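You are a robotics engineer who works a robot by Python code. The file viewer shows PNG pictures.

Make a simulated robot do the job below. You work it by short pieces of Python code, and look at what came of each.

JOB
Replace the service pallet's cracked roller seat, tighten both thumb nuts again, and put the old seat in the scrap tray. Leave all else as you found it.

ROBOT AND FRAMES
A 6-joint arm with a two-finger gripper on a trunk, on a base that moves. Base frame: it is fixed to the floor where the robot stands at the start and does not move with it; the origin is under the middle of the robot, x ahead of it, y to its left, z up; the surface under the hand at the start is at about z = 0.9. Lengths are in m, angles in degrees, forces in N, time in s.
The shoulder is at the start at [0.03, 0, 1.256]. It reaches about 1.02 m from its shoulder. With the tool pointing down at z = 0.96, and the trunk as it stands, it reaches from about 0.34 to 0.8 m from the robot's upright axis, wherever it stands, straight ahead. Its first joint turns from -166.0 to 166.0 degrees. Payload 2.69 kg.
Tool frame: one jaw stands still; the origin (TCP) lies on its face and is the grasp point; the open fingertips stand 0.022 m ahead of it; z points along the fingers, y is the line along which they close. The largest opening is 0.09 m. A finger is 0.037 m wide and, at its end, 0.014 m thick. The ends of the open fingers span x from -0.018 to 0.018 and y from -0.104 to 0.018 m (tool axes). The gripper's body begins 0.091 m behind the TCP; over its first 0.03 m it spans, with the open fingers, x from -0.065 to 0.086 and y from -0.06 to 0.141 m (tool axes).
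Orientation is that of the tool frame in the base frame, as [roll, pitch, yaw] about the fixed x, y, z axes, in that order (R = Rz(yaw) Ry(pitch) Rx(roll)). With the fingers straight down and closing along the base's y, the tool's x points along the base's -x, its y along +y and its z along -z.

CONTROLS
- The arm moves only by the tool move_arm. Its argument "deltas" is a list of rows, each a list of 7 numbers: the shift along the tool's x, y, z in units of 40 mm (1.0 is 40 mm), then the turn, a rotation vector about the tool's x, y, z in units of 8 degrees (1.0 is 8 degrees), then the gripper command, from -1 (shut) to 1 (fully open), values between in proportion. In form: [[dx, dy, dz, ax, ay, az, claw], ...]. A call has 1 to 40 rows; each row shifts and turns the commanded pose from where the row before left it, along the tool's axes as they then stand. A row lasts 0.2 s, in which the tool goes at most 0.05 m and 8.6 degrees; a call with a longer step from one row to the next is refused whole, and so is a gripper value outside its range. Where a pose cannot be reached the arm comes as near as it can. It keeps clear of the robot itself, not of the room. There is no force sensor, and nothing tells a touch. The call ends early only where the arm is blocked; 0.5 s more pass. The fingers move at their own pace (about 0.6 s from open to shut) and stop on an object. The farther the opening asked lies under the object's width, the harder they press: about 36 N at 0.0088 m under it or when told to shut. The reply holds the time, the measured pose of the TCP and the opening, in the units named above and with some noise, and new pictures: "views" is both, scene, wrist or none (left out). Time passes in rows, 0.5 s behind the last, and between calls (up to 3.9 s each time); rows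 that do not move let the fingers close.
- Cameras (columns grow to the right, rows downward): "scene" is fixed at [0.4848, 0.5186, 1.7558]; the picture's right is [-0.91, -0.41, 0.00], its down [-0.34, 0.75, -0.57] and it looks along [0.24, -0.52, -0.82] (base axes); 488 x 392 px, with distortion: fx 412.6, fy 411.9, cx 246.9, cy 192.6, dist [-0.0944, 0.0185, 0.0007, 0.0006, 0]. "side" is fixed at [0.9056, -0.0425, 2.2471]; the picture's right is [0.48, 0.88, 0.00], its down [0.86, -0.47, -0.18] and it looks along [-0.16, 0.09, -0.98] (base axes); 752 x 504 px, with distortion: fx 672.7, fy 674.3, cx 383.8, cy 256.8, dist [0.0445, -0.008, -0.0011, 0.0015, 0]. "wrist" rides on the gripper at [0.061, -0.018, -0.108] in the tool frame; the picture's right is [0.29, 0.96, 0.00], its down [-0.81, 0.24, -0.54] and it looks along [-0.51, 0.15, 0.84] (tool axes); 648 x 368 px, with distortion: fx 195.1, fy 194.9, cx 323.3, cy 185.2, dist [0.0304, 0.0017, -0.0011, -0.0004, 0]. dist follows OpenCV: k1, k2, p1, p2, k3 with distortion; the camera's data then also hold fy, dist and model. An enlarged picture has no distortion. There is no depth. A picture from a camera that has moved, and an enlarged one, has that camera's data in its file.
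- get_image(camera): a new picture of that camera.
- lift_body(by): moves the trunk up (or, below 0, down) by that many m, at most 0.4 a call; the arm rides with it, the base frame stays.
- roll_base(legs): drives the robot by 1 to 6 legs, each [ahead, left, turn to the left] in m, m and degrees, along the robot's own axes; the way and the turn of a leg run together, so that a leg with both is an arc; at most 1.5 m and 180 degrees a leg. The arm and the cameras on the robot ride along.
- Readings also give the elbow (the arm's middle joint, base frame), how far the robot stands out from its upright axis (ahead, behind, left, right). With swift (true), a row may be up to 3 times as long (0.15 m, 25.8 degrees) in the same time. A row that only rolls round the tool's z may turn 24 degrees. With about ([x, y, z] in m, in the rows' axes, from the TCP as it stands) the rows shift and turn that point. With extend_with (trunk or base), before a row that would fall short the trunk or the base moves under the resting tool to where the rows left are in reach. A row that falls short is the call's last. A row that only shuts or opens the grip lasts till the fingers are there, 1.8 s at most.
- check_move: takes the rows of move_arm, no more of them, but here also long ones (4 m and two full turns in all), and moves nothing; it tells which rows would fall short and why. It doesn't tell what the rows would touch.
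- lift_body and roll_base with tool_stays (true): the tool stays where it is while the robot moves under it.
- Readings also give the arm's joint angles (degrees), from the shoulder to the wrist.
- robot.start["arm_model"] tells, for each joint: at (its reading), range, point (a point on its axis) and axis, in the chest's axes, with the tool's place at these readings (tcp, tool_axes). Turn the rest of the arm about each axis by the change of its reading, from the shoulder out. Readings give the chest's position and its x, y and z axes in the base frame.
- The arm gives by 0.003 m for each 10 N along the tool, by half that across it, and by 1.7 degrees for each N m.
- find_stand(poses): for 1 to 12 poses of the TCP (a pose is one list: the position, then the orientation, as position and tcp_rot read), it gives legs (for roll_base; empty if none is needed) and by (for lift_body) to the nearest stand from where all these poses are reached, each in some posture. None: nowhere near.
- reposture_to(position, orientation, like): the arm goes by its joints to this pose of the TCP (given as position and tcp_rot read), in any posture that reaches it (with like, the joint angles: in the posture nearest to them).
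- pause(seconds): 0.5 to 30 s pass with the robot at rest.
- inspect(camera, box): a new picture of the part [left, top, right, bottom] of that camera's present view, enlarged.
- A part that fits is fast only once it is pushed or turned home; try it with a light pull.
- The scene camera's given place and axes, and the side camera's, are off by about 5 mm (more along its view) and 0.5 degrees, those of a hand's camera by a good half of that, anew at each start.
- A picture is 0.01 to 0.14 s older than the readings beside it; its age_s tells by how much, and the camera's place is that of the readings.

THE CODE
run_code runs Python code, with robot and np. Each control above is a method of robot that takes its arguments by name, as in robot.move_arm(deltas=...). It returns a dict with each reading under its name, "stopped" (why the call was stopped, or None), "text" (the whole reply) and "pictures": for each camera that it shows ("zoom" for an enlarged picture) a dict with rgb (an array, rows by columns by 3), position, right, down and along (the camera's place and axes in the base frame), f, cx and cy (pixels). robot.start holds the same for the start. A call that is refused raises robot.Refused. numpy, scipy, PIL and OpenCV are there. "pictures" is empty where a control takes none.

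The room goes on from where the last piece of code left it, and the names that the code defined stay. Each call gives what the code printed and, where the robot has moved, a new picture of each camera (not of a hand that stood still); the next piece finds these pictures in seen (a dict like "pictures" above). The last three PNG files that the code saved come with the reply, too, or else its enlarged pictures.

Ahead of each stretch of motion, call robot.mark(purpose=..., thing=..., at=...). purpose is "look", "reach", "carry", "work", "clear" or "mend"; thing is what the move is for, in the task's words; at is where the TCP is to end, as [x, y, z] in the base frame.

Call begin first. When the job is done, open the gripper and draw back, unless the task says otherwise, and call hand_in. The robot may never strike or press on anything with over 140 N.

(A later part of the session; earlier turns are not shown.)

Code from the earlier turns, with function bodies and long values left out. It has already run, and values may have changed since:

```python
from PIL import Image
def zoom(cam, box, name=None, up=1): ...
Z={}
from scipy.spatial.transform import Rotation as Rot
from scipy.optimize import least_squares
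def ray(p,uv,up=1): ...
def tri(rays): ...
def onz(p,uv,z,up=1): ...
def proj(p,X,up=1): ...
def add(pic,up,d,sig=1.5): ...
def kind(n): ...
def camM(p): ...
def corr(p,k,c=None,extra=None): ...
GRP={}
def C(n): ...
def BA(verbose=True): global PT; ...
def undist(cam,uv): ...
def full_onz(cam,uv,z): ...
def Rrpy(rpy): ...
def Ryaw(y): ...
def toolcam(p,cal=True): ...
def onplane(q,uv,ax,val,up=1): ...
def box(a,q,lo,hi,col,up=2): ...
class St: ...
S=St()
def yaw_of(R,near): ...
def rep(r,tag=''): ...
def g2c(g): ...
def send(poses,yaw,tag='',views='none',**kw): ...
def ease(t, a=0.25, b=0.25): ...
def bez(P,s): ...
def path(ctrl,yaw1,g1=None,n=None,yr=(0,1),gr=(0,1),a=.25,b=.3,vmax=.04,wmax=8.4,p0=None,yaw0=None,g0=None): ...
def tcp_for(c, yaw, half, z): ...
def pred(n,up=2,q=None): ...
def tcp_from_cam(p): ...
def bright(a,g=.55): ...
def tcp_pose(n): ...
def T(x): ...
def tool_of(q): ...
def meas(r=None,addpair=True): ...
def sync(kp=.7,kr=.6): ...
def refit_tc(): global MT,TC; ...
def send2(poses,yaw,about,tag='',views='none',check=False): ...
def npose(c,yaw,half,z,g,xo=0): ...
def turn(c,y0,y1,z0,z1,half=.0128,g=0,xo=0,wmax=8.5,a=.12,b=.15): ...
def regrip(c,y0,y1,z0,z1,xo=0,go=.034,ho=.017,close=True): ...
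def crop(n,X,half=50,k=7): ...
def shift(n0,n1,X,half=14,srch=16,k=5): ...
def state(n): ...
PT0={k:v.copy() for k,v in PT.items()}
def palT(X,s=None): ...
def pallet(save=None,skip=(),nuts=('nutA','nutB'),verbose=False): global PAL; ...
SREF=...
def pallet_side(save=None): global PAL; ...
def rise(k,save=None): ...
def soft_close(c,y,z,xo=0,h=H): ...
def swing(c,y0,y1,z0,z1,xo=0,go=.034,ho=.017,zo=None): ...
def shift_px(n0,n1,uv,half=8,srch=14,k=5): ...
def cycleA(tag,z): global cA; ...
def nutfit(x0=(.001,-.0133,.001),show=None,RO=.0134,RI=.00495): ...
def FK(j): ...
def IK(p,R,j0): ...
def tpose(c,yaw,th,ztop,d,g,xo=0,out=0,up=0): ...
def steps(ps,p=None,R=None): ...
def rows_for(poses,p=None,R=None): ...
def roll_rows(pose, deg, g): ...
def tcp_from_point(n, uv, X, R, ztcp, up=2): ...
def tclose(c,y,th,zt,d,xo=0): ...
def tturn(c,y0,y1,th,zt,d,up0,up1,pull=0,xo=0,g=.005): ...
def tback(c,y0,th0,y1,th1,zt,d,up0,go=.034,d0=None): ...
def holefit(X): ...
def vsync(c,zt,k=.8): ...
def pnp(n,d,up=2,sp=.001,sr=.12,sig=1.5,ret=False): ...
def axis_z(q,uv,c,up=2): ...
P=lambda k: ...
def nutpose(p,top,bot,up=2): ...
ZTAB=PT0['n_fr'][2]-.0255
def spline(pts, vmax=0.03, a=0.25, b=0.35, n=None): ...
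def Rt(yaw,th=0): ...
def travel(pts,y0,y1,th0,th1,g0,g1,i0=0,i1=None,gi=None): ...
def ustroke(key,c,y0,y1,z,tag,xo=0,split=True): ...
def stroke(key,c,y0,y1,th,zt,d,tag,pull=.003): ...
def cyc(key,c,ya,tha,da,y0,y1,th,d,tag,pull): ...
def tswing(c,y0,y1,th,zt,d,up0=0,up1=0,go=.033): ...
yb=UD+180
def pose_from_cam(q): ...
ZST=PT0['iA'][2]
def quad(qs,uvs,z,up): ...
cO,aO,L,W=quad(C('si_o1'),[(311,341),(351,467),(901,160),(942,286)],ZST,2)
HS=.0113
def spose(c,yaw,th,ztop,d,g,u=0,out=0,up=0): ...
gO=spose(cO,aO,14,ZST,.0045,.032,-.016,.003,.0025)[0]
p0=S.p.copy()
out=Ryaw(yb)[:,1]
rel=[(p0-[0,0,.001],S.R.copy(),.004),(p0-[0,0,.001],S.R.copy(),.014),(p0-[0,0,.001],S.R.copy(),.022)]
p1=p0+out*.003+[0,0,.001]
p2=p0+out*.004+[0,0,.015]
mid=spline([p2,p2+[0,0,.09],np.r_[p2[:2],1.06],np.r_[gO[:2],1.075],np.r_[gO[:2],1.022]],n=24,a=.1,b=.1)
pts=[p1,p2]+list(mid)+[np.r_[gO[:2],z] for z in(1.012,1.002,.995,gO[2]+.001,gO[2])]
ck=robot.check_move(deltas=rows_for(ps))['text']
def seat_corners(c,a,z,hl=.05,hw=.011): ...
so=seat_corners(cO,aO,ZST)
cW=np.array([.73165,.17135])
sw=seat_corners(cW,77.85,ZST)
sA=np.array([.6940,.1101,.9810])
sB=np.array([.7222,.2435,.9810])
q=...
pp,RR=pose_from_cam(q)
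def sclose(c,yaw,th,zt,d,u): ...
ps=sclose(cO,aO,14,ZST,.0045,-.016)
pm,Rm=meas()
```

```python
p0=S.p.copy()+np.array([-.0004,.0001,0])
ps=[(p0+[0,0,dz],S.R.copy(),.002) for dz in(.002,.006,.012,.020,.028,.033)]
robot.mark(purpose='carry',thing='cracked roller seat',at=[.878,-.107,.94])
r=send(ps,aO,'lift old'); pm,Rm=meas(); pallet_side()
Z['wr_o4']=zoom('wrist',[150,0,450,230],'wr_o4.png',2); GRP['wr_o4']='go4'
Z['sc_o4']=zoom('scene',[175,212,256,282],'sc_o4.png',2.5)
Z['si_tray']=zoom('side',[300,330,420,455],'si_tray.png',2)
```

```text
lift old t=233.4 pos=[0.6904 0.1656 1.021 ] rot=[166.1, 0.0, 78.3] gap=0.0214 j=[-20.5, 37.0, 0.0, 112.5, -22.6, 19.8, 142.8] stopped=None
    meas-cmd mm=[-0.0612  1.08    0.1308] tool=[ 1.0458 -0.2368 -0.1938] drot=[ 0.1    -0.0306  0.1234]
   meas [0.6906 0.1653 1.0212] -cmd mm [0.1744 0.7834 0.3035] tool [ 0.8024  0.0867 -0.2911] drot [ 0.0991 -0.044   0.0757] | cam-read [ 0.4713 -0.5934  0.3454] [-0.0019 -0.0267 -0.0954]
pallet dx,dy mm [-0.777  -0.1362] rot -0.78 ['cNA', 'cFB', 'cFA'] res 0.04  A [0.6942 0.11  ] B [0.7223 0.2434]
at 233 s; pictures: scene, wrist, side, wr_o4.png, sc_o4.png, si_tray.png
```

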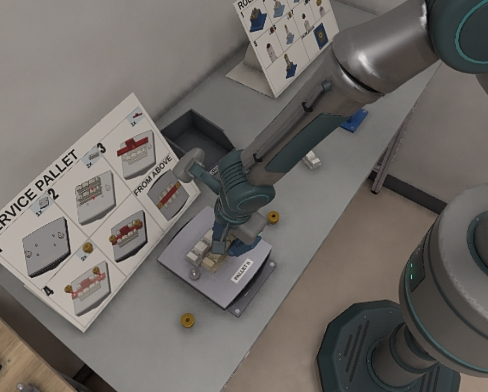

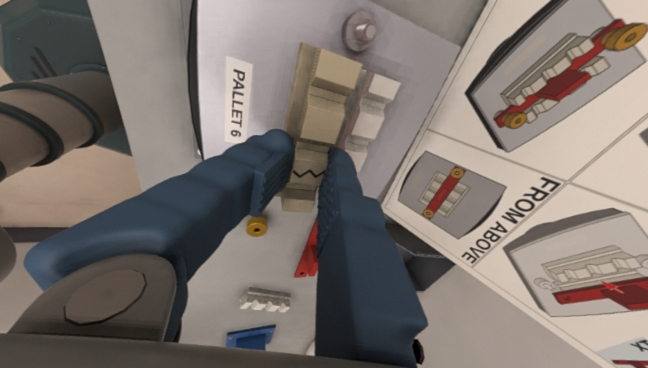

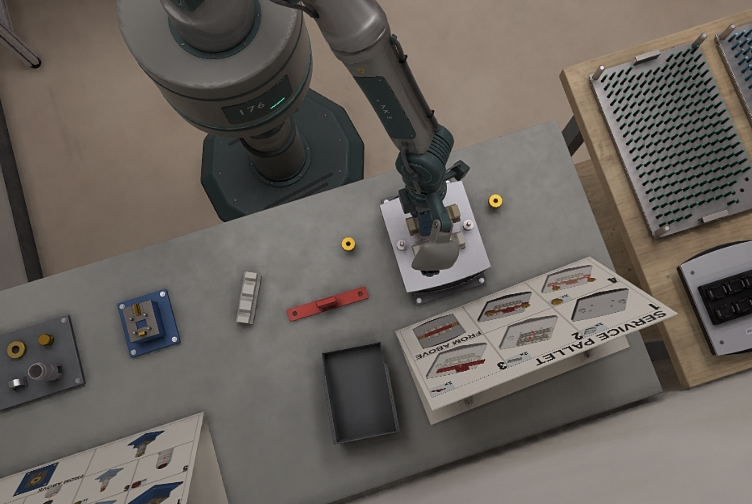

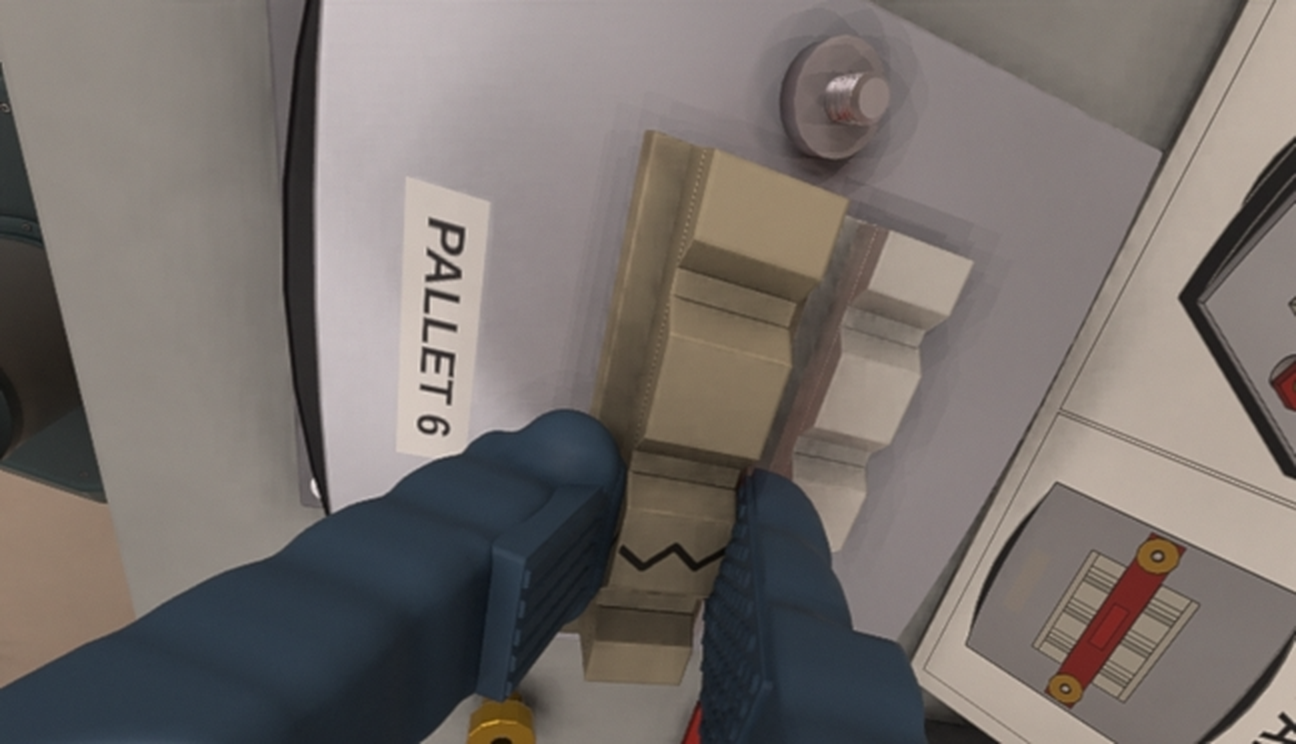

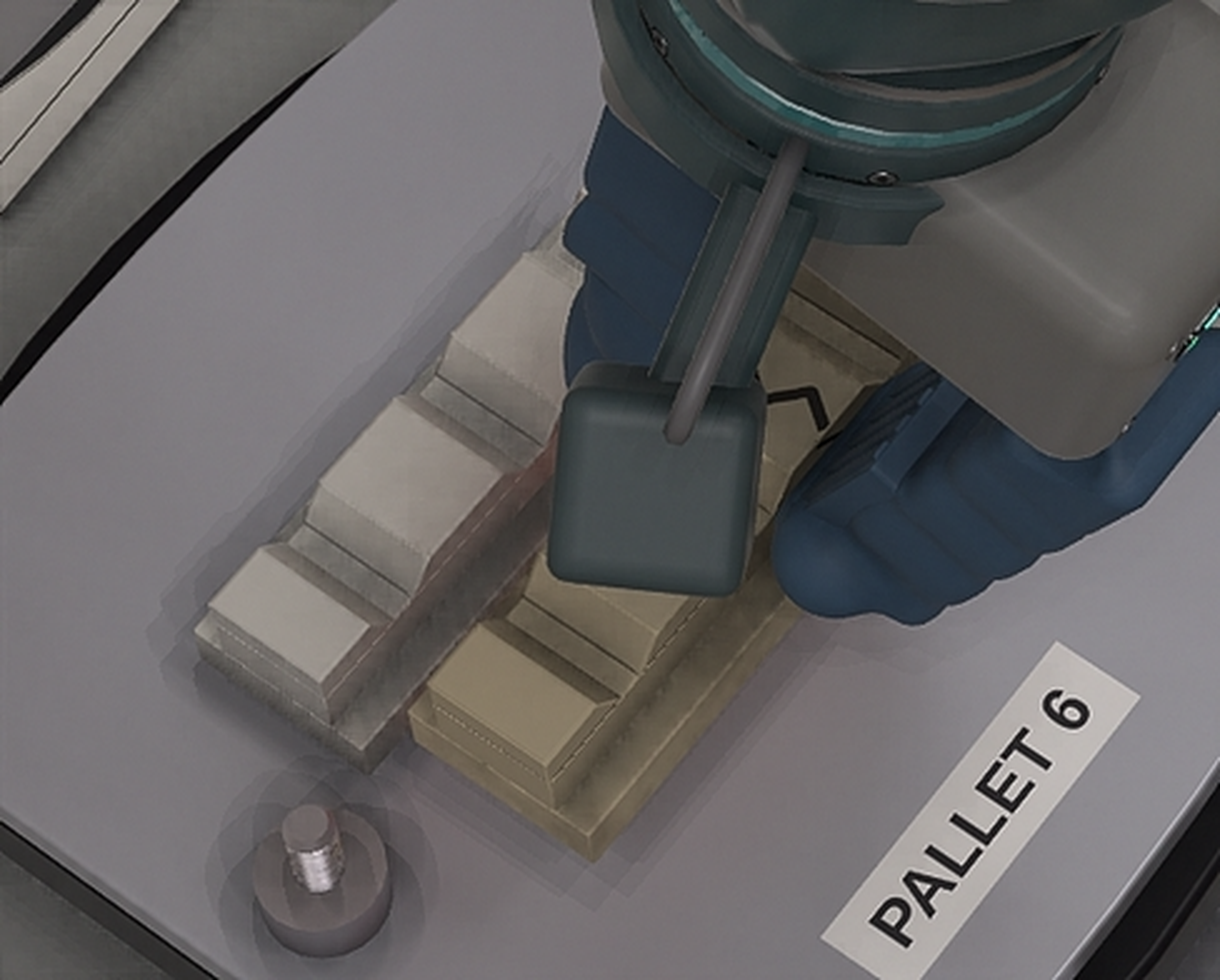

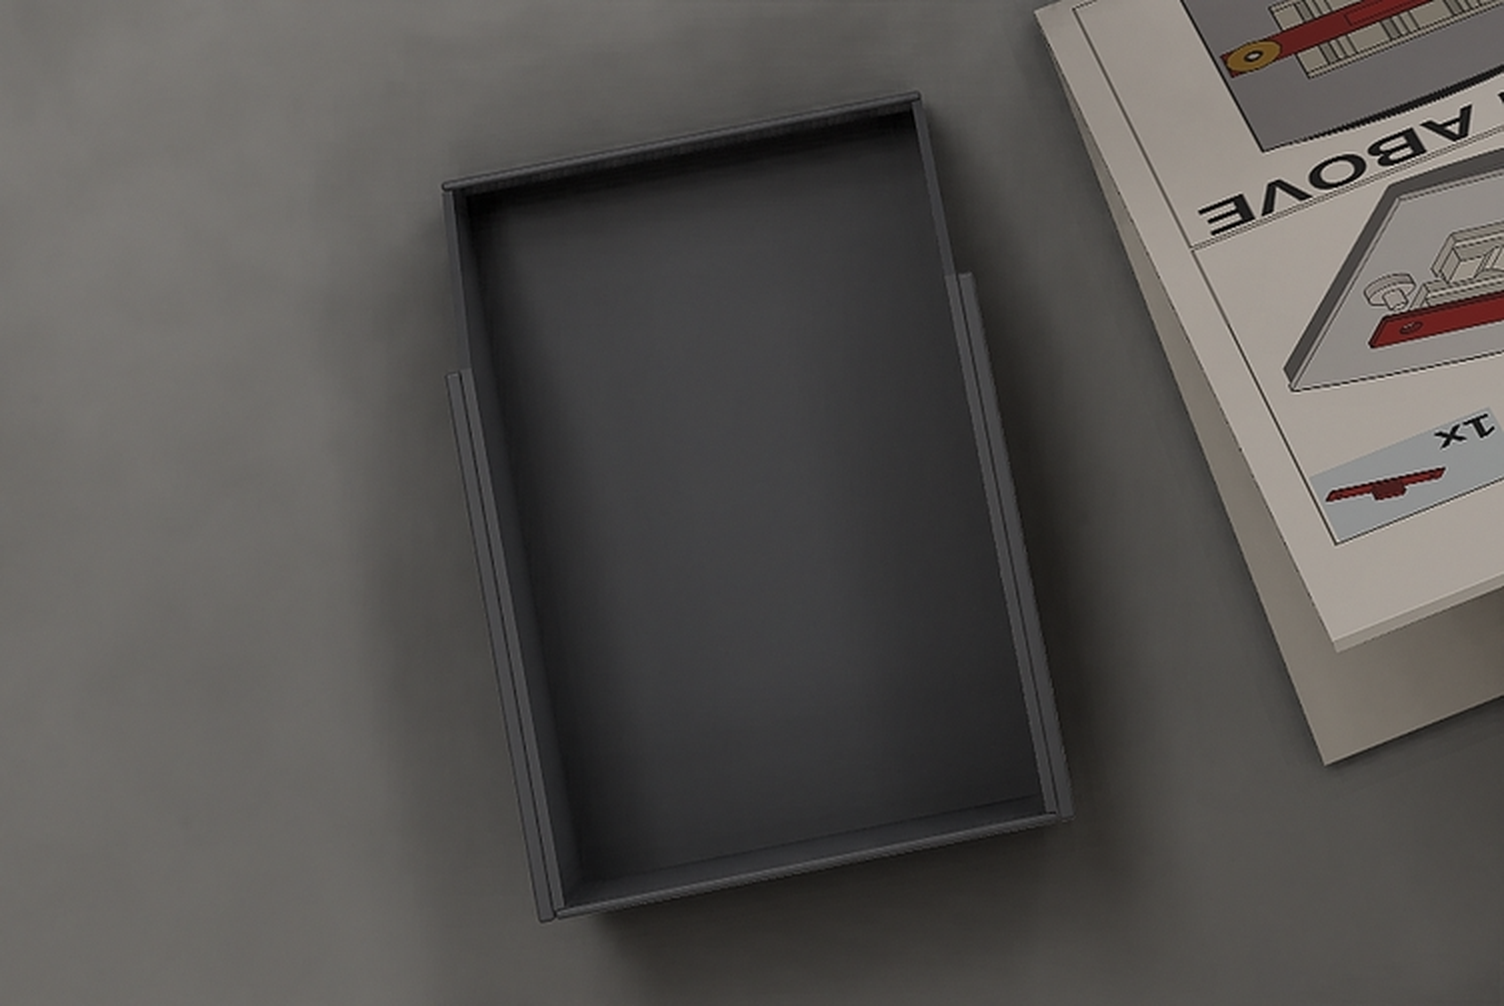

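```python
q=C('si_tray')
tr=[onz(q,uv,.9728,2) for uv in[(470,369),(564,906),(945,277),(1045,812)]]; tf=[onz(q,uv,.9405,2) for uv in[(454,192),(912,101)]]
ax=(tr[1]+tr[3]-tr[0]-tr[2])/2; ax/=np.linalg.norm(ax); aT=np.degrees(np.arctan2(ax[1],ax[0])); cF=(tf[0]+tf[1])/2
print(tr,tf,'axis',aT,'width',np.linalg.norm(tr[0]-tr[2]),np.linalg.norm(tr[1]-tr[3]),np.linalg.norm(tf[0]-tf[1]),'front mid',cF,(tr[0]+tr[2])/2)
SEATM={'oA':(-.05,-.011,0),'iA':(-.05,.011,0),'oB':(.05,-.011,0),'iB':(.05,.011,0),'foB':(.05,-.017,.016),'fiB':(.05,.017,.016),'foA':(-.05,-.017,.016),
       't3o':(.008,-.011,0),'t3i':(.008,.011,0)}
def inhand(n,d,th=14,up=2):
    # seat frame: x along, y to the fixed jaw, z down; origin mid top
    q=toolcam(Z[n]); X=np.array([SEATM[k] for k in d]); U=np.array(list(d.values()),float)
    s=least_squares(lambda x:np.r_[(proj(q,Rot.from_rotvec(x[3:]).apply(X)+x[:3],up)-U).ravel()/1.5,(x[3]-np.radians(th))/np.radians(1.5)],[0,-.011,.004,np.radians(th),0,0],x_scale=[1e-3]*3+[1e-2]*3)
    print('seat in tool mm',s.x[:3]*1000,'rot',np.degrees(s.x[3:]),'res',np.round(s.fun[:-1]*1.5,1))
    return s.x[:3],Rot.from_rotvec(s.x[3:]).as_matrix()
tO,QO=inhand('wr_o4',{'oB':(713,149),'iB':(849,200),'oA':(585,680),'iA':(680,685),'foB':(652,130)})
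print('seat top now',pm+Rm@tO)
cT=cF+ax*.056; yT=aT+90
Rg=Rt(yT,14); pT=np.r_[cT[:2],ZTAB+.003+.0255]-Rg@tO; print(cT,pT)
j,e=IK(pT,Rg,S.r['joint angles']); print(j,e)
b0=PT0['bd_br']; b1=PT0['bd_tr']; b2=np.array([.8905,.4319,.909]); bu=(b2-b0)/np.linalg.norm(b2-b0); bv=(b1-b0)/np.linalg.norm(b1-b0); Lb=np.linalg.norm(b1-b0)
def bdist(x):
    d=x-b0; return np.linalg.norm(d-bu*np.clip(d@bu,0,.42)-bv*np.clip(d@bv,0,Lb))
BODY=[(x,y,z) for x in(.06,.09) for y in(-.04,0) for z in(-.09,-.135)]+[(x,y,z) for x in(-.045,.045) for y in(.10,.175) for z in(-.09,-.19)]+[(x,y,z) for x in(-.065,.065) for y in(-.065,.065) for z in(-.09,-.18,-.3)]
def clear(ps): return min(min(bdist(p+R@np.array(b)) for b in BODY) for p,R,g in ps)
print('board clearance at tray',clear([(pT,Rg,0)]),clear([(pT+[0,0,.08],Rg,0)]))
p0=S.p.copy(); hov=pT+[0,0,.082]
pts=spline([p0,p0+[0,-.02,.015],[.74,-.07,1.045],[.80,-.115,1.045],np.r_[hov[:2],1.045],hov],vmax=.033,a=.2,b=.35)
ps=travel(pts,aO,yT,14,14,.002,.002,2,len(pts)-3)
print(np.round(pts,3),'clear',clear(ps)); ck=robot.check_move(deltas=rows_for(ps))['text']; print(ck)
```

```text
[array([ 0.8434, -0.1376,  0.9728]), array([ 0.9594, -0.1753,  0.9728]), array([ 0.8781, -0.0317,  0.9728]), array([ 0.9941, -0.07  ,  0.9728])] [array([ 0.8034, -0.1238,  0.9405]), array([ 0.8373, -0.0181,  0.9405])] axis -18.133068989022465 width 0.11147111578839507 0.11095380093039316 0.11094985143519662 front mid [ 0.8203 -0.0709  0.9405] [ 0.8608 -0.0846  0.9728]
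seat in tool mm [ 16.7936 -10.4276   3.8672] rot [14.5357  0.6771 -0.0828] res [-0.4  0.2 -0.  -0.2 -0.2  0.2  0.1 -0.1  0.5 -0.1]
seat top now [0.685  0.1836 1.0149]
[ 0.8736 -0.0884  0.9405] [ 0.8771 -0.1072  0.9382]
[  7.8944  62.074    0.      73.9666  -4.6738  30.2419 104.0081] 2.785674468874788e-11
board clearance at tray 0.02819029743577794 0.056179435253217
[[ 0.691  0.16   1.023]
 [ 0.693  0.146  1.026]
 [ 0.699  0.123  1.03 ]
 [ 0.707  0.093  1.033]
 [ 0.717  0.063  1.036]
 [ 0.728  0.034  1.038]
 [ 0.741  0.005  1.04 ]
 [ 0.756 -0.022  1.041]
 [ 0.774 -0.048  1.042]
 [ 0.794 -0.072  1.042]
 [ 0.818 -0.09   1.041]
 [ 0.84  -0.102  1.039]
 [ 0.859 -0.106  1.035]
 [ 0.872 -0.107  1.029]
 [ 0.877 -0.107  1.023]
 [ 0.877 -0.107  1.02 ]] clear 0.05706569925252879
every row is in reach
at 233 s; pictures: scene, wrist, side
```

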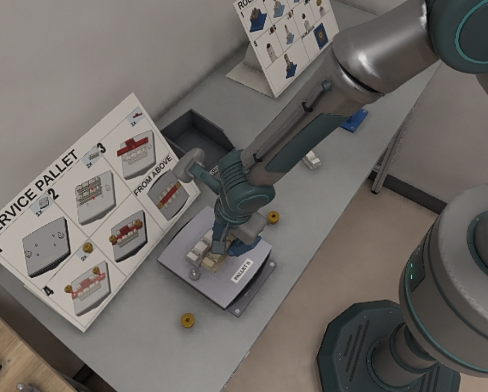

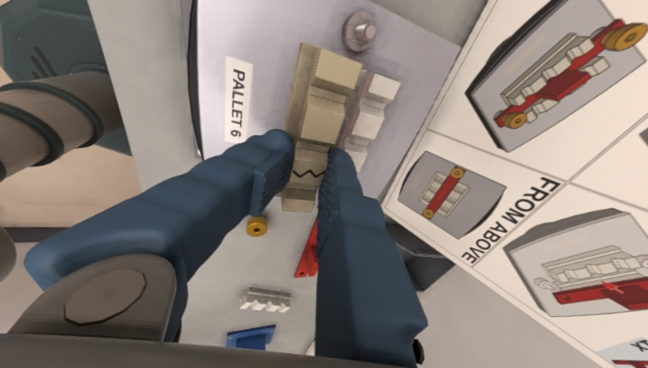

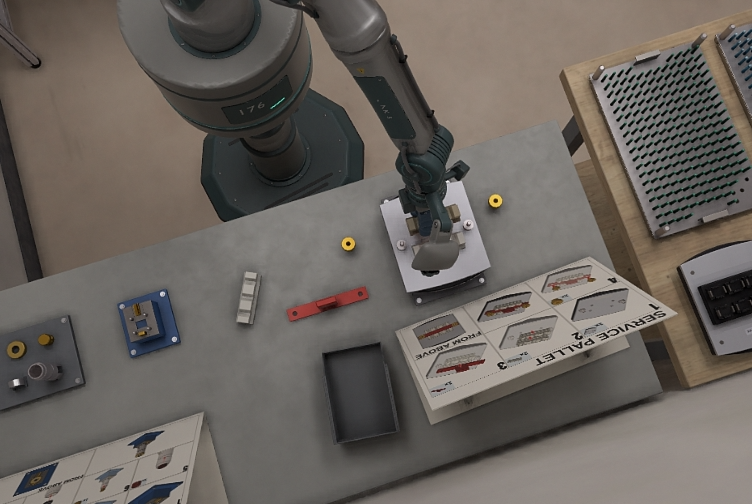

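```python
import inspect as _i
for c in ['scene','side','wrist']:
    r=robot.get_image(camera=c); p=r['pictures'][c]
    im=Image.fromarray(p['rgb']); im=im.resize((im.width*2,im.height*2),Image.LANCZOS); im.save(f'now_{c}.png')
for q in ps: print(np.round(q[0],4), q[2])
print(steps(ps) if callable(steps) else None)
```

```text
[0.6909 0.1601 1.023 ] 0.002
[0.6934 0.1461 1.0264] 0.002
[0.6989 0.1225 1.03  ] 0.002
[0.7073 0.0927 1.0333] 0.002
[0.7171 0.0631 1.0359] 0.002
[0.7283 0.0339 1.038 ] 0.002
[0.7412 0.0054 1.0397] 0.002
[ 0.7561 -0.0221  1.0411] 0.002
[ 0.7736 -0.0481  1.042 ] 0.002
[ 0.7943 -0.0717  1.0423] 0.002
[ 0.818  -0.0905  1.0414] 0.002
[ 0.8404 -0.1015  1.0392] 0.002
[ 0.8589 -0.1063  1.0352] 0.002
[ 0.8716 -0.1074  1.0295] 0.002
[ 0.8766 -0.1072  1.023 ] 0.002
[ 0.8771 -0.1072  1.0202] 0.002
[(4.9, 0.0), (14.7, 0.0), (24.5, 0.3), (31.1, 0.6), (31.3, 0.6), (31.3, 0.6), (31.3, 0.6), (31.3, 0.6), (31.3, 0.6), (31.3, 0.6), (30.3, 0.6), (25.1, 0.6), (19.5, 0.6), (13.9, 0.3), (8.2, 0.0), (2.8, 0.0)]
at 233 s; pictures: now_scene.png, now_side.png, now_wrist.png
```

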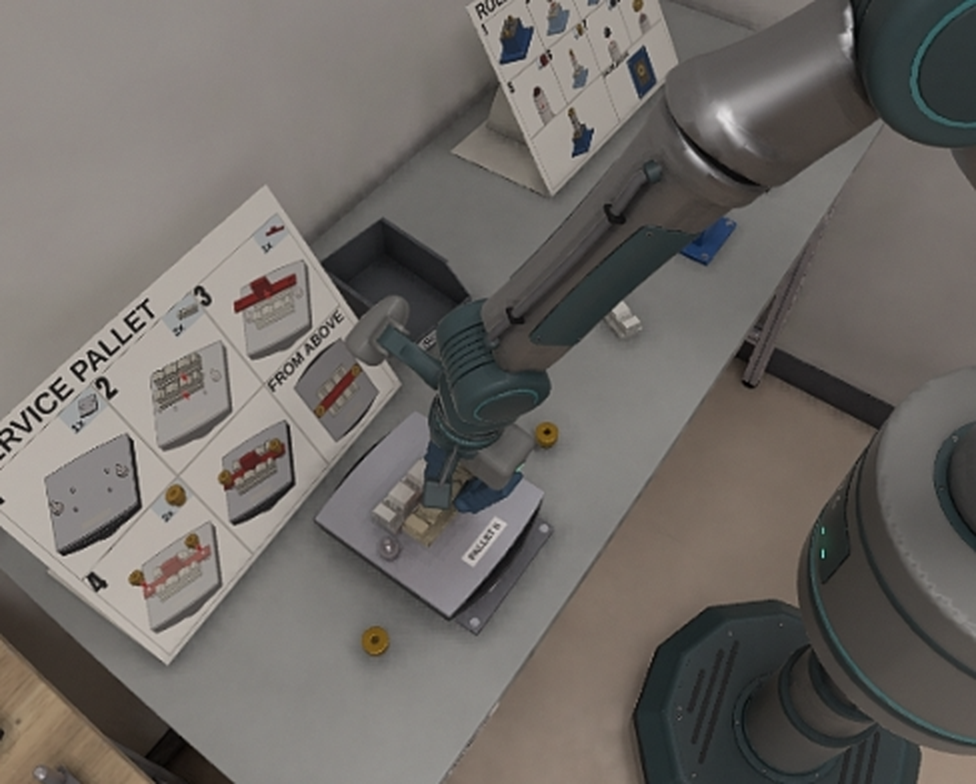

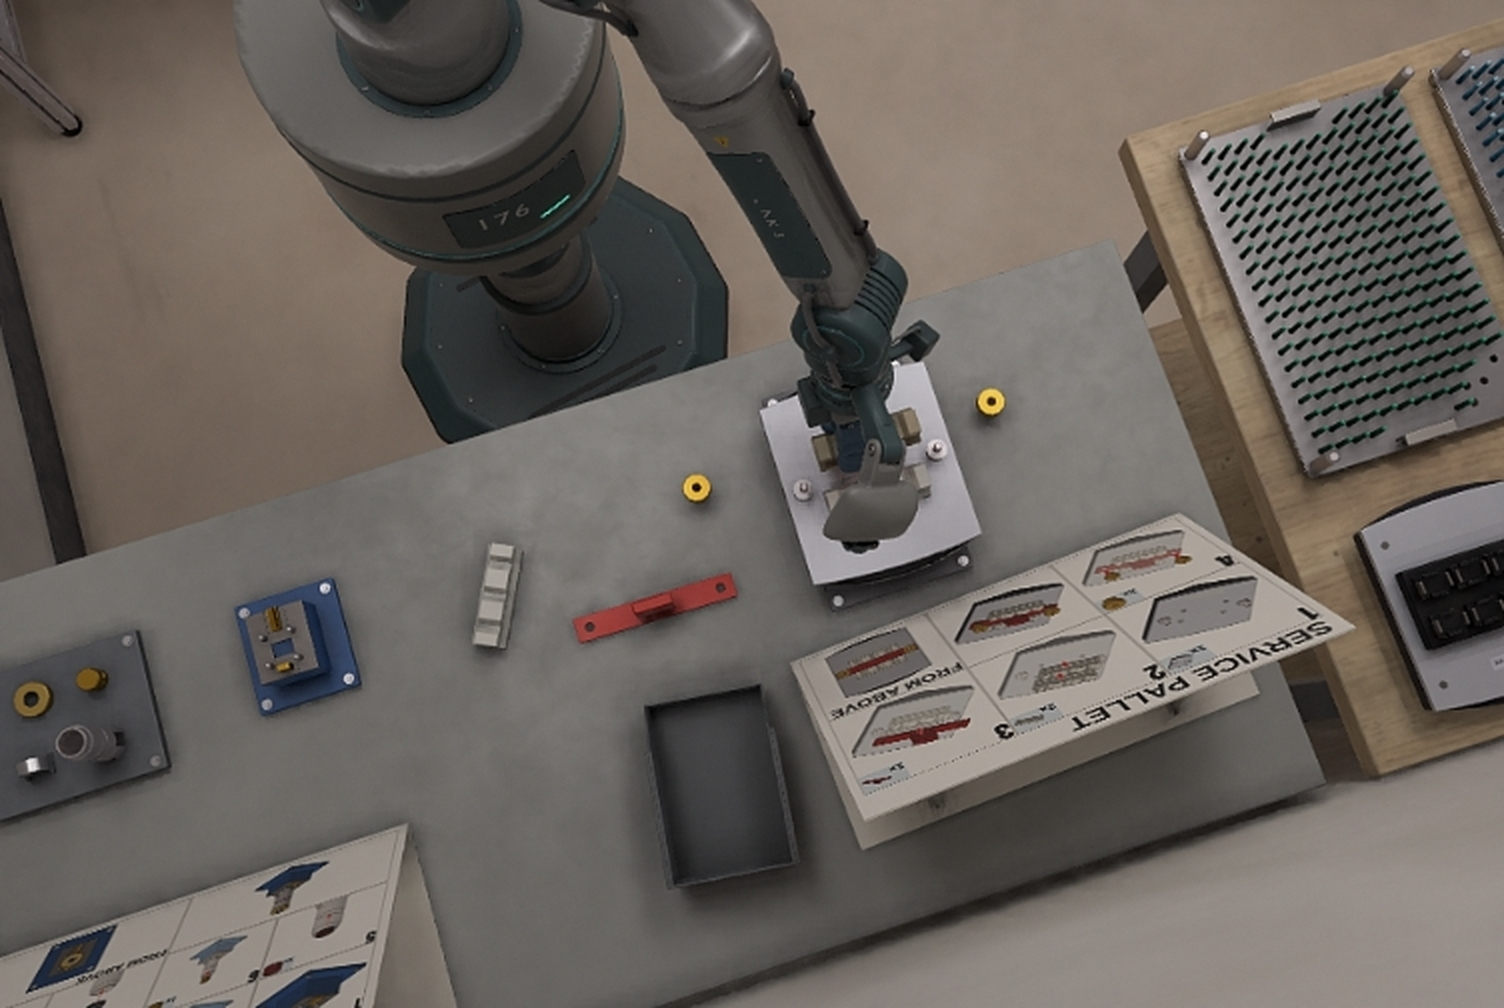

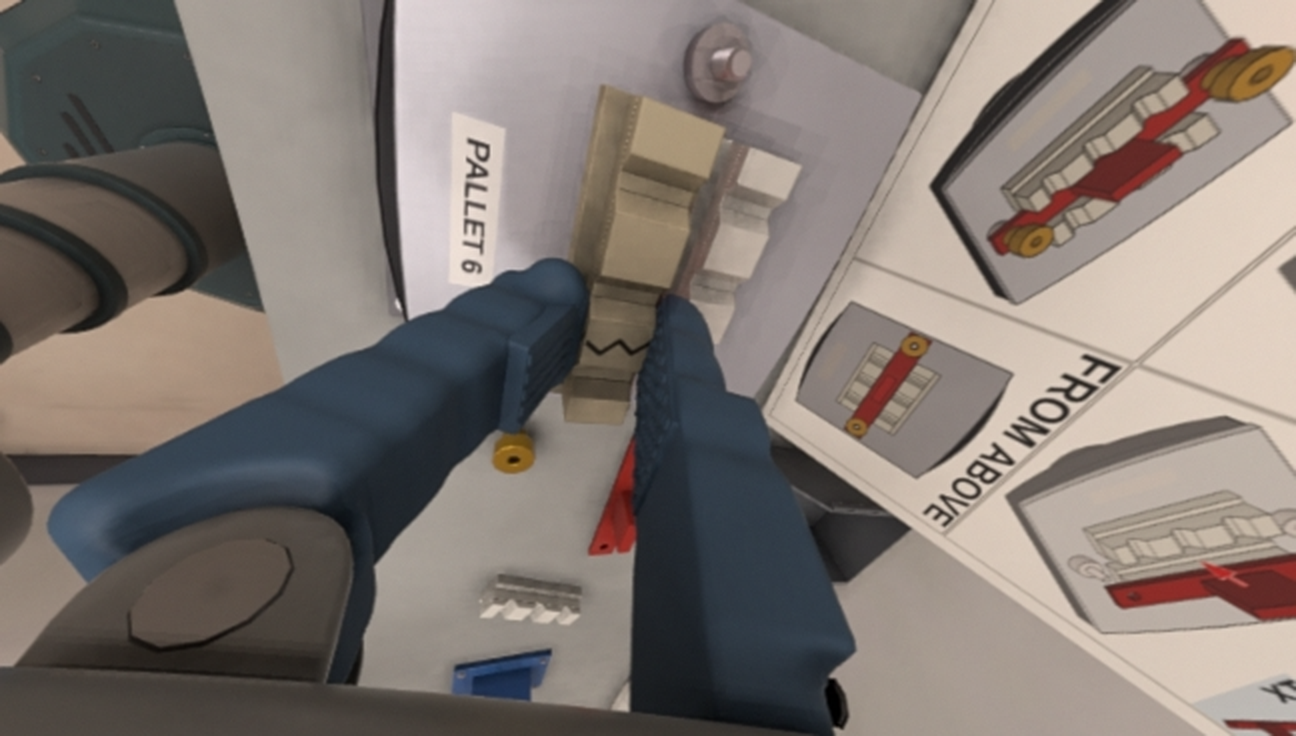

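```python
robot.mark(purpose='carry',thing='cracked roller seat',at=[float(x) for x in pT])
r=send(ps,yT,'to tray')
Z['wr_t1']=zoom('wrist',[150,0,450,230],'wr_t1.png',2)
Z['sc_e']=zoom('scene',[175,212,256,282],'sc_e.png',2.5)
Z['si_e']=zoom('side',[380,195,505,279],'si_e.png',2)
```

```text
to tray t=237.5 pos=[ 0.8759 -0.1094  1.0209] rot=[165.9, 0.2, 71.7] gap=0.0214 j=[7.8, 53.2, 0.0, 77.1, -4.4, 35.7, 103.8] stopped=None
    meas-cmd mm=[-1.1575 -2.2129  0.6951] tool=[-2.4632 -0.2309 -0.7739] drot=[-0.0997 -0.2345  0.1134]
at 237 s; pictures: scene, wrist, side, wr_t1.png, sc_e.png, si_e.png
```

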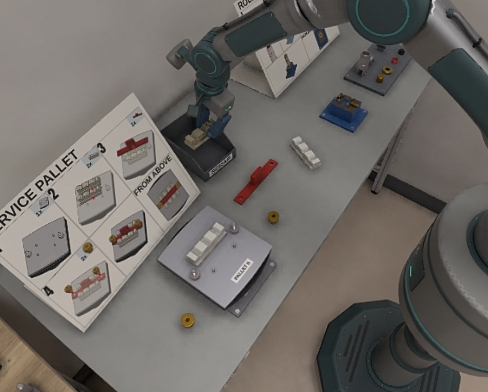

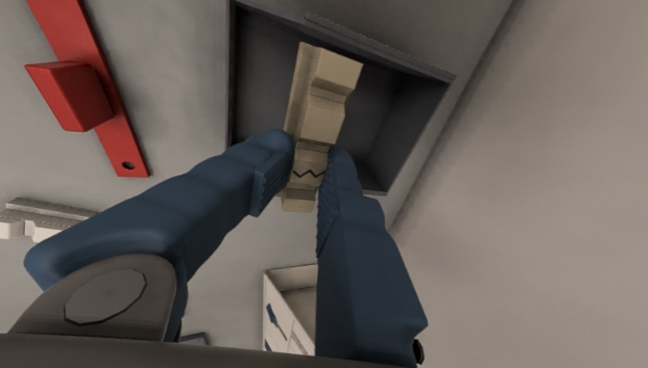

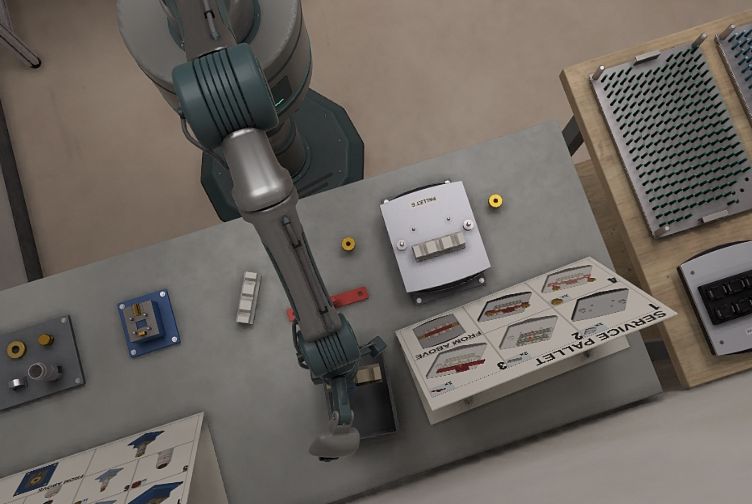

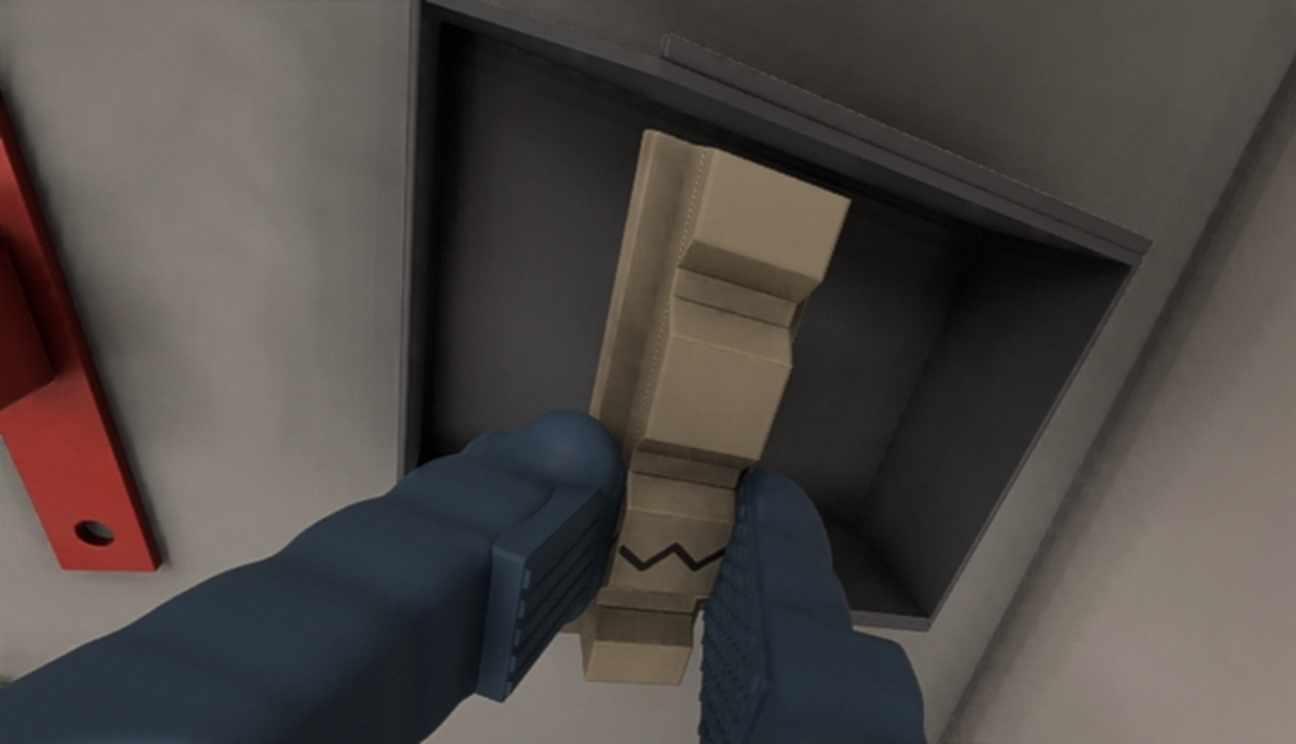

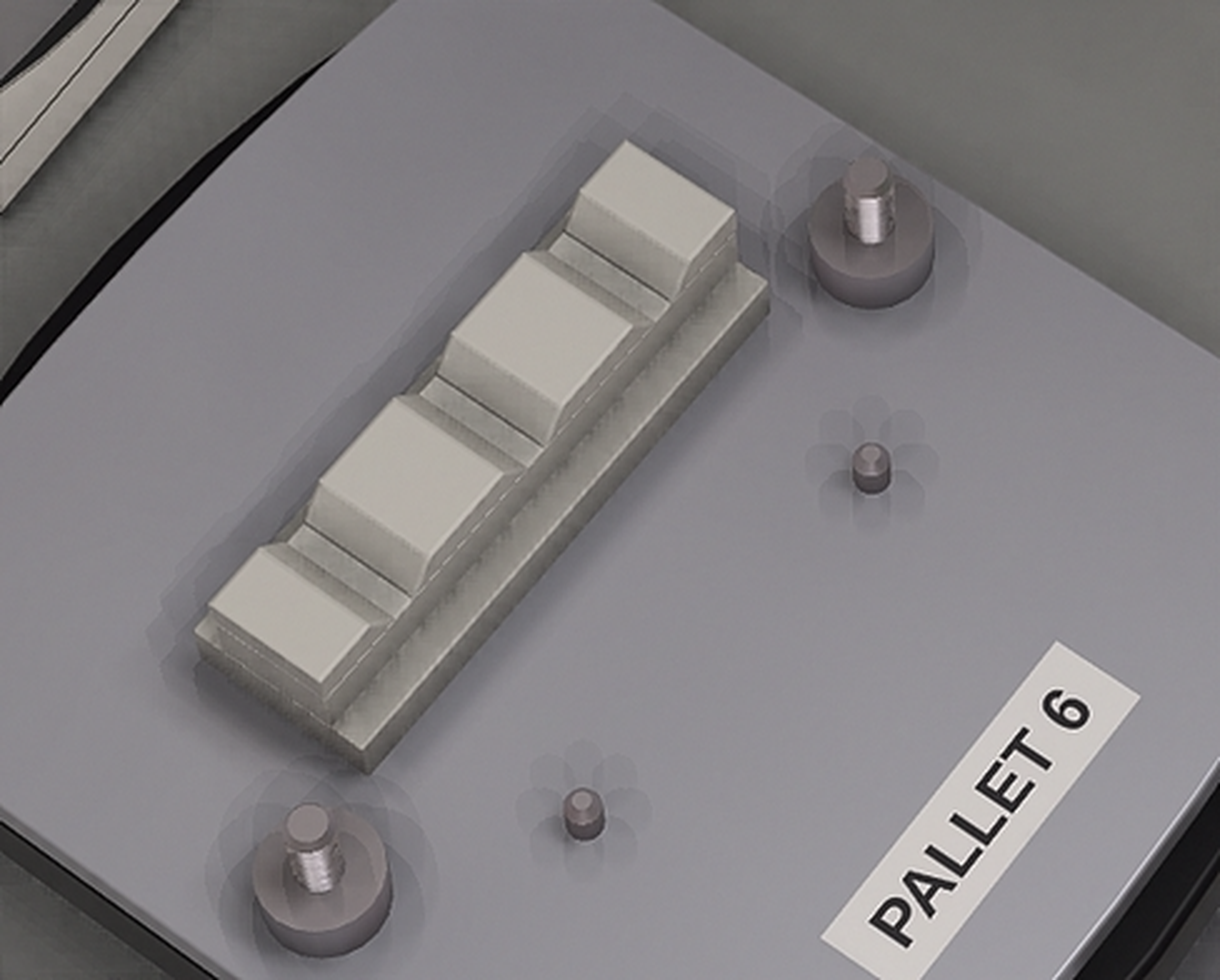

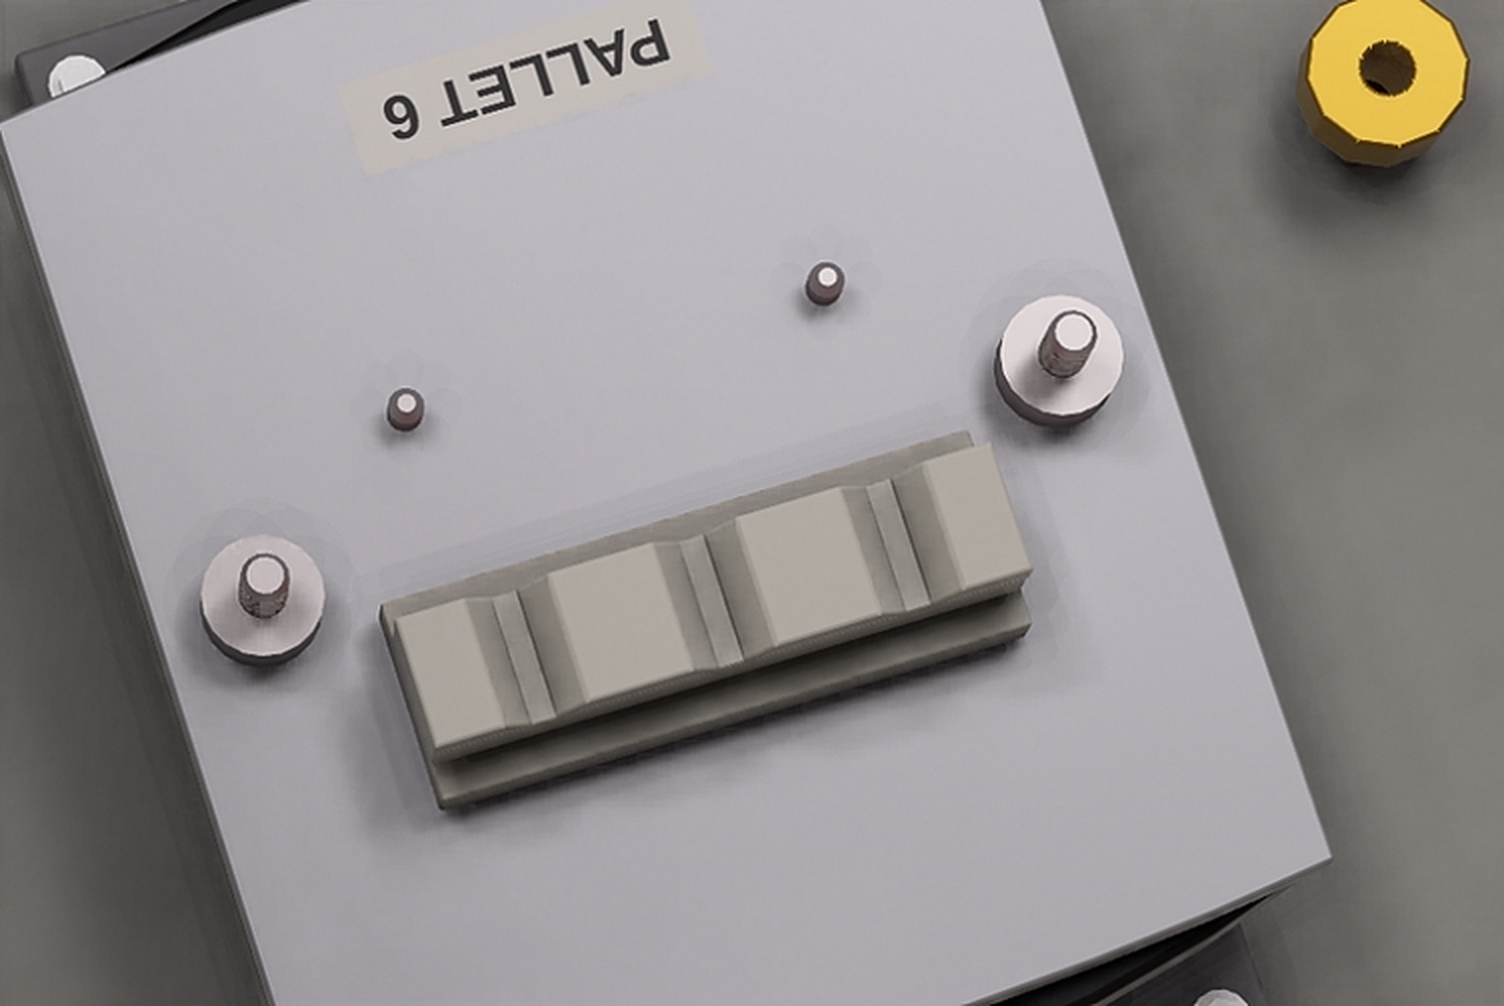

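```python
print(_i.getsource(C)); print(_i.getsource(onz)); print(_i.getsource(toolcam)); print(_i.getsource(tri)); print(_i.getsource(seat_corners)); print(SEATM, HS)
qw=C('wr_t1'); p,R=meas(); R0=Ryaw(yT)
pw=Z['wr_t1']
tOc=p+R@np.array(tO if np.abs(np.array(tO)).max()<1 else np.array(tO)/1000)
print('seat top centre',tOc)
for n,uv in dict(backB_in=(1135,259),backB_out=(1152,243),backA_out=(929,631),backA_in=(926,617),midB_out=(668,35),midB_in=(662,57)).items():
    X=onz(qw,uv,0.9728,2); print(n,X, 'rel seat mm',np.round(R0.T@(X-tOc)*1000,1))
qs=C('si_e'); qc=C('sc_e')
for n,a,b in (('pinA',(405,404),(870,453)),('pinB',(827,277),(582,801)),('studA',(266,574),(868,178)),('studB',(1074,330),(307,826))):
    print(n,tri([(qs,a,2),(qc,b,2.5)]))
```

```text
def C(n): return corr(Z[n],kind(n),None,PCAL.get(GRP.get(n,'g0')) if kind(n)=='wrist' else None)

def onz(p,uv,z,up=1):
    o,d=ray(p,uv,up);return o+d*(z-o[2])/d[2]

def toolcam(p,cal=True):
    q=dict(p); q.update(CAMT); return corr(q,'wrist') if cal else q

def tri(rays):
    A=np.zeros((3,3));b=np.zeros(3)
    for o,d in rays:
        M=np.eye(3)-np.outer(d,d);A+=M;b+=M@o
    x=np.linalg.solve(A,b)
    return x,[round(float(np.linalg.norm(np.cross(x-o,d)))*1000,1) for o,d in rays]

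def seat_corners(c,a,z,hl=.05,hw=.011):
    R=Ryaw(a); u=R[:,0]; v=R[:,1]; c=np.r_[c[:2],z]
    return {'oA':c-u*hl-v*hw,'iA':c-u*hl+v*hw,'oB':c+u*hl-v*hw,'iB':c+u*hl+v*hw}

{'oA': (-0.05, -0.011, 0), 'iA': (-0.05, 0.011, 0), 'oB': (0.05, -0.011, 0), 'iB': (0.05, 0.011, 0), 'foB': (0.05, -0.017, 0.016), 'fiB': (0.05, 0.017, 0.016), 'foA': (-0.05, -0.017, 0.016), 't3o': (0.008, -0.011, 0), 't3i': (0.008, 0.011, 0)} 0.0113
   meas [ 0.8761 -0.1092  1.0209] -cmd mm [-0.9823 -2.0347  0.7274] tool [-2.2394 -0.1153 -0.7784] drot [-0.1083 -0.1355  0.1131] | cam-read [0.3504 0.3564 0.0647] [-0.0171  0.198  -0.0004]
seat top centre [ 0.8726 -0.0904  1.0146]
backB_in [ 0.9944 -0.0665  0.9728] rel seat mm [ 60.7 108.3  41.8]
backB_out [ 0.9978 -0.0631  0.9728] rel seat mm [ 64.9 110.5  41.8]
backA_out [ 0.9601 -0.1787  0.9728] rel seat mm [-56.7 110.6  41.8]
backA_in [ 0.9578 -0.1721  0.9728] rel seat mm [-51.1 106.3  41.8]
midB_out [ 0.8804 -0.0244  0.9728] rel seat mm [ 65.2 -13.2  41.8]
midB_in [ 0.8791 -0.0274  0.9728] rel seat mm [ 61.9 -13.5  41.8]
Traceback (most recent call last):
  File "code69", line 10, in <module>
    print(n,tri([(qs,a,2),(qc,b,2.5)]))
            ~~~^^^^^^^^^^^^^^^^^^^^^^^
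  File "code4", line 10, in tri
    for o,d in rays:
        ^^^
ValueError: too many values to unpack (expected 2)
at 237 s; pictures: 377_zoom.png
```

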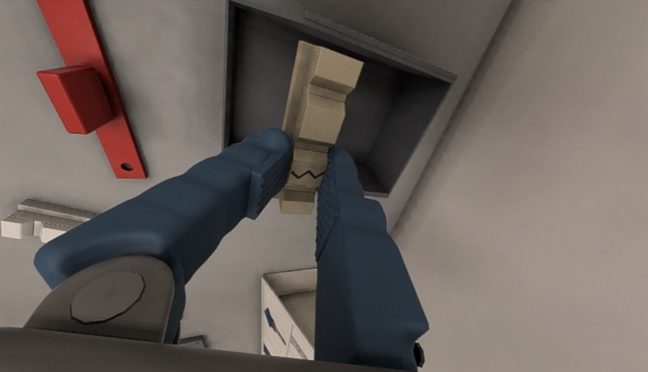

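```python
for n,uv in dict(floorBackB=(983,233),floorBackA=(856,521),floorFrontB=(462,34),floorFrontA=(424,450)).items():
    X=onz(qw,uv,0.9064,2); print(n,X, 'rel seat mm',np.round(R0.T@(X-tOc)*1000,1))
for n,uv in dict(frontB_out=(420,0),frontB_in=(441,22)).items():
    X=onz(qw,uv,0.9405,2); print(n,X, 'rel seat mm',np.round(R0.T@(X-tOc)*1000,1))
PIN={}
for n,a,b in (('pinA',(405,404),(870,453)),('pinB',(827,277),(582,801)),('studA',(266,574),(868,178)),('studB',(1074,330),(307,826))):
    X,e=tri([ray(qs,a,2),ray(qc,b,2.5)]); PIN[n]=X; print(n,X,e)
for n,a,b in (('pinA',(405,404),(870,453)),('pinB',(827,277),(582,801))):
    print(n,onz(qs,a,.963,2),onz(qc,b,.963,2.5))
m=(PIN['pinA']+PIN['pinB'])/2; d=PIN['pinB']-PIN['pinA']; print(m,np.linalg.norm(d),np.degrees(np.arctan2(d[1],d[0])))
ms=(PIN['studA']+PIN['studB'])/2; d=PIN['studB']-PIN['studA']; print(ms,np.linalg.norm(d),np.degrees(np.arctan2(d[1],d[0])), Ryaw(78.1).T@(m-ms))
print(sA,sB,cO)
Z['sc_t']=zoom('scene',[155,100,245,185],'sc_t.png',2)
```

```text
floorBackB [ 0.9942 -0.0691  0.9064] rel seat mm [ 58.1 108.8 108.2]
floorBackA [ 0.9612 -0.173   0.9064] rel seat mm [-50.9 109.9 108.2]
floorFrontB [ 0.842  -0.0192  0.9064] rel seat mm [ 58.1 -51.2 108.2]
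floorFrontA [ 0.8046 -0.1218  0.9064] rel seat mm [-51.  -54.9 108.2]
frontB_out [ 0.8372 -0.0167  0.9405] rel seat mm [ 59.  -56.6  74.1]
frontB_in [ 0.8403 -0.02    0.9405] rel seat mm [ 56.9 -52.7  74.1]
pinA [0.6774 0.1462 0.9632] [0.2, 0.2]
pinB [0.6922 0.217  0.9631] [0.1, 0.1]
studA [0.694  0.1104 0.9806] [0.2, 0.2]
studB [0.7222 0.2438 0.9814] [0.3, 0.3]
pinA [0.6771 0.1461 0.963 ] [0.6776 0.1462 0.963 ]
pinB [0.692  0.2169 0.963 ] [0.6923 0.217  0.963 ]
[0.6848 0.1816 0.9632] 0.07233017096874618 78.20321498663637
[0.7081 0.1771 0.981 ] 0.13633565240521975 78.05894506450413 [-0.0004 -0.0237  0.0178]
[0.694  0.1101 0.981 ] [0.7222 0.2435 0.981 ] [0.6846 0.182  0.9811]
at 237 s; pictures: sc_t.png
```

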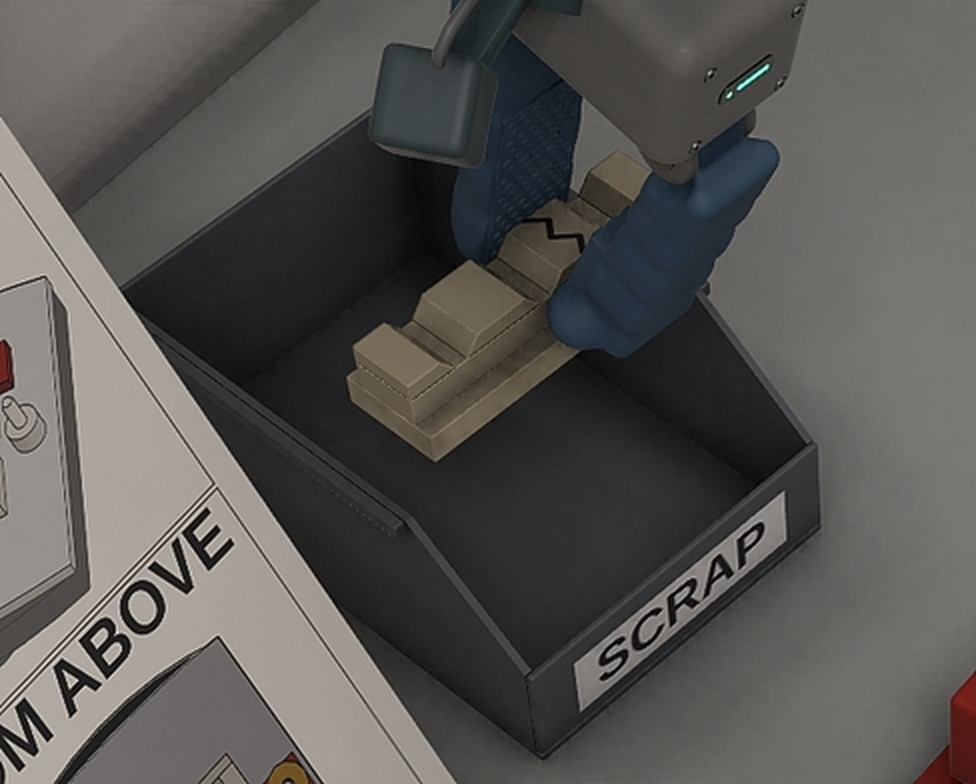

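```python
p,R=meas(); S.p=S.p+.9*(p-S.p)
R0=Ryaw(yT)
pT2=np.r_[(p+R0[:,0]*.004+R0[:,1]*.004)[:2],0.9384]
pts=spline([S.p,np.r_[pT2[:2],S.p[2]-.004],np.r_[pT2[:2],S.p[2]-.012],np.r_[pT2[:2],S.p[2]-.03],pT2],vmax=.018,a=.3,b=.6)
ps=[(q,S.R,S.g) for q in pts]
print(np.round(pts,4),clear(ps)); 
ck=robot.check_move(deltas=rows_for(ps)); print(ck['text'])
if clear(ps)>.018:
    robot.mark(purpose='carry',thing='cracked roller seat',at=[float(x) for x in pT2])
    r=send(ps,yT,'into tray')
    Z['wr_t2']=zoom('wrist',[150,0,450,230],'wr_t2.png',2)
    Z['sc_t2']=zoom('scene',[155,100,245,185],'sc_t2.png',2)
```

```text
meas [ 0.8761 -0.1092  1.0209] -cmd mm [-0.9823 -2.0347  0.7274] tool [-2.2394 -0.1153 -0.7784] drot [-0.1083 -0.1355  0.1131] | cam-read [0.3504 0.3564 0.0647] [-0.0171  0.198  -0.0004]
[[ 0.8781 -0.1081  1.0186]
 [ 0.8804 -0.107   1.0096]
 [ 0.881  -0.1067  0.9943]
 [ 0.8811 -0.1067  0.9776]
 [ 0.8811 -0.1067  0.9635]
 [ 0.8811 -0.1067  0.9525]
 [ 0.8811 -0.1067  0.9447]
 [ 0.8811 -0.1067  0.94  ]
 [ 0.8811 -0.1067  0.9384]] 0.02622075969797615
every row is in reach
into tray t=239.6 pos=[ 0.8803 -0.1051  0.9387] rot=[165.9, 0.1, 71.7] gap=0.0214 j=[7.5, 61.6, 0.0, 74.4, -5.3, 30.0, 105.0] stopped=None
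    meas-cmd mm=[-0.8214  1.5653  0.3   ] tool=[ 1.232  -1.1576 -0.5978] drot=[-0.0999 -0.1375  0.1377]
at 240 s; pictures: scene, wrist, side, wr_t2.png, sc_t2.png
```

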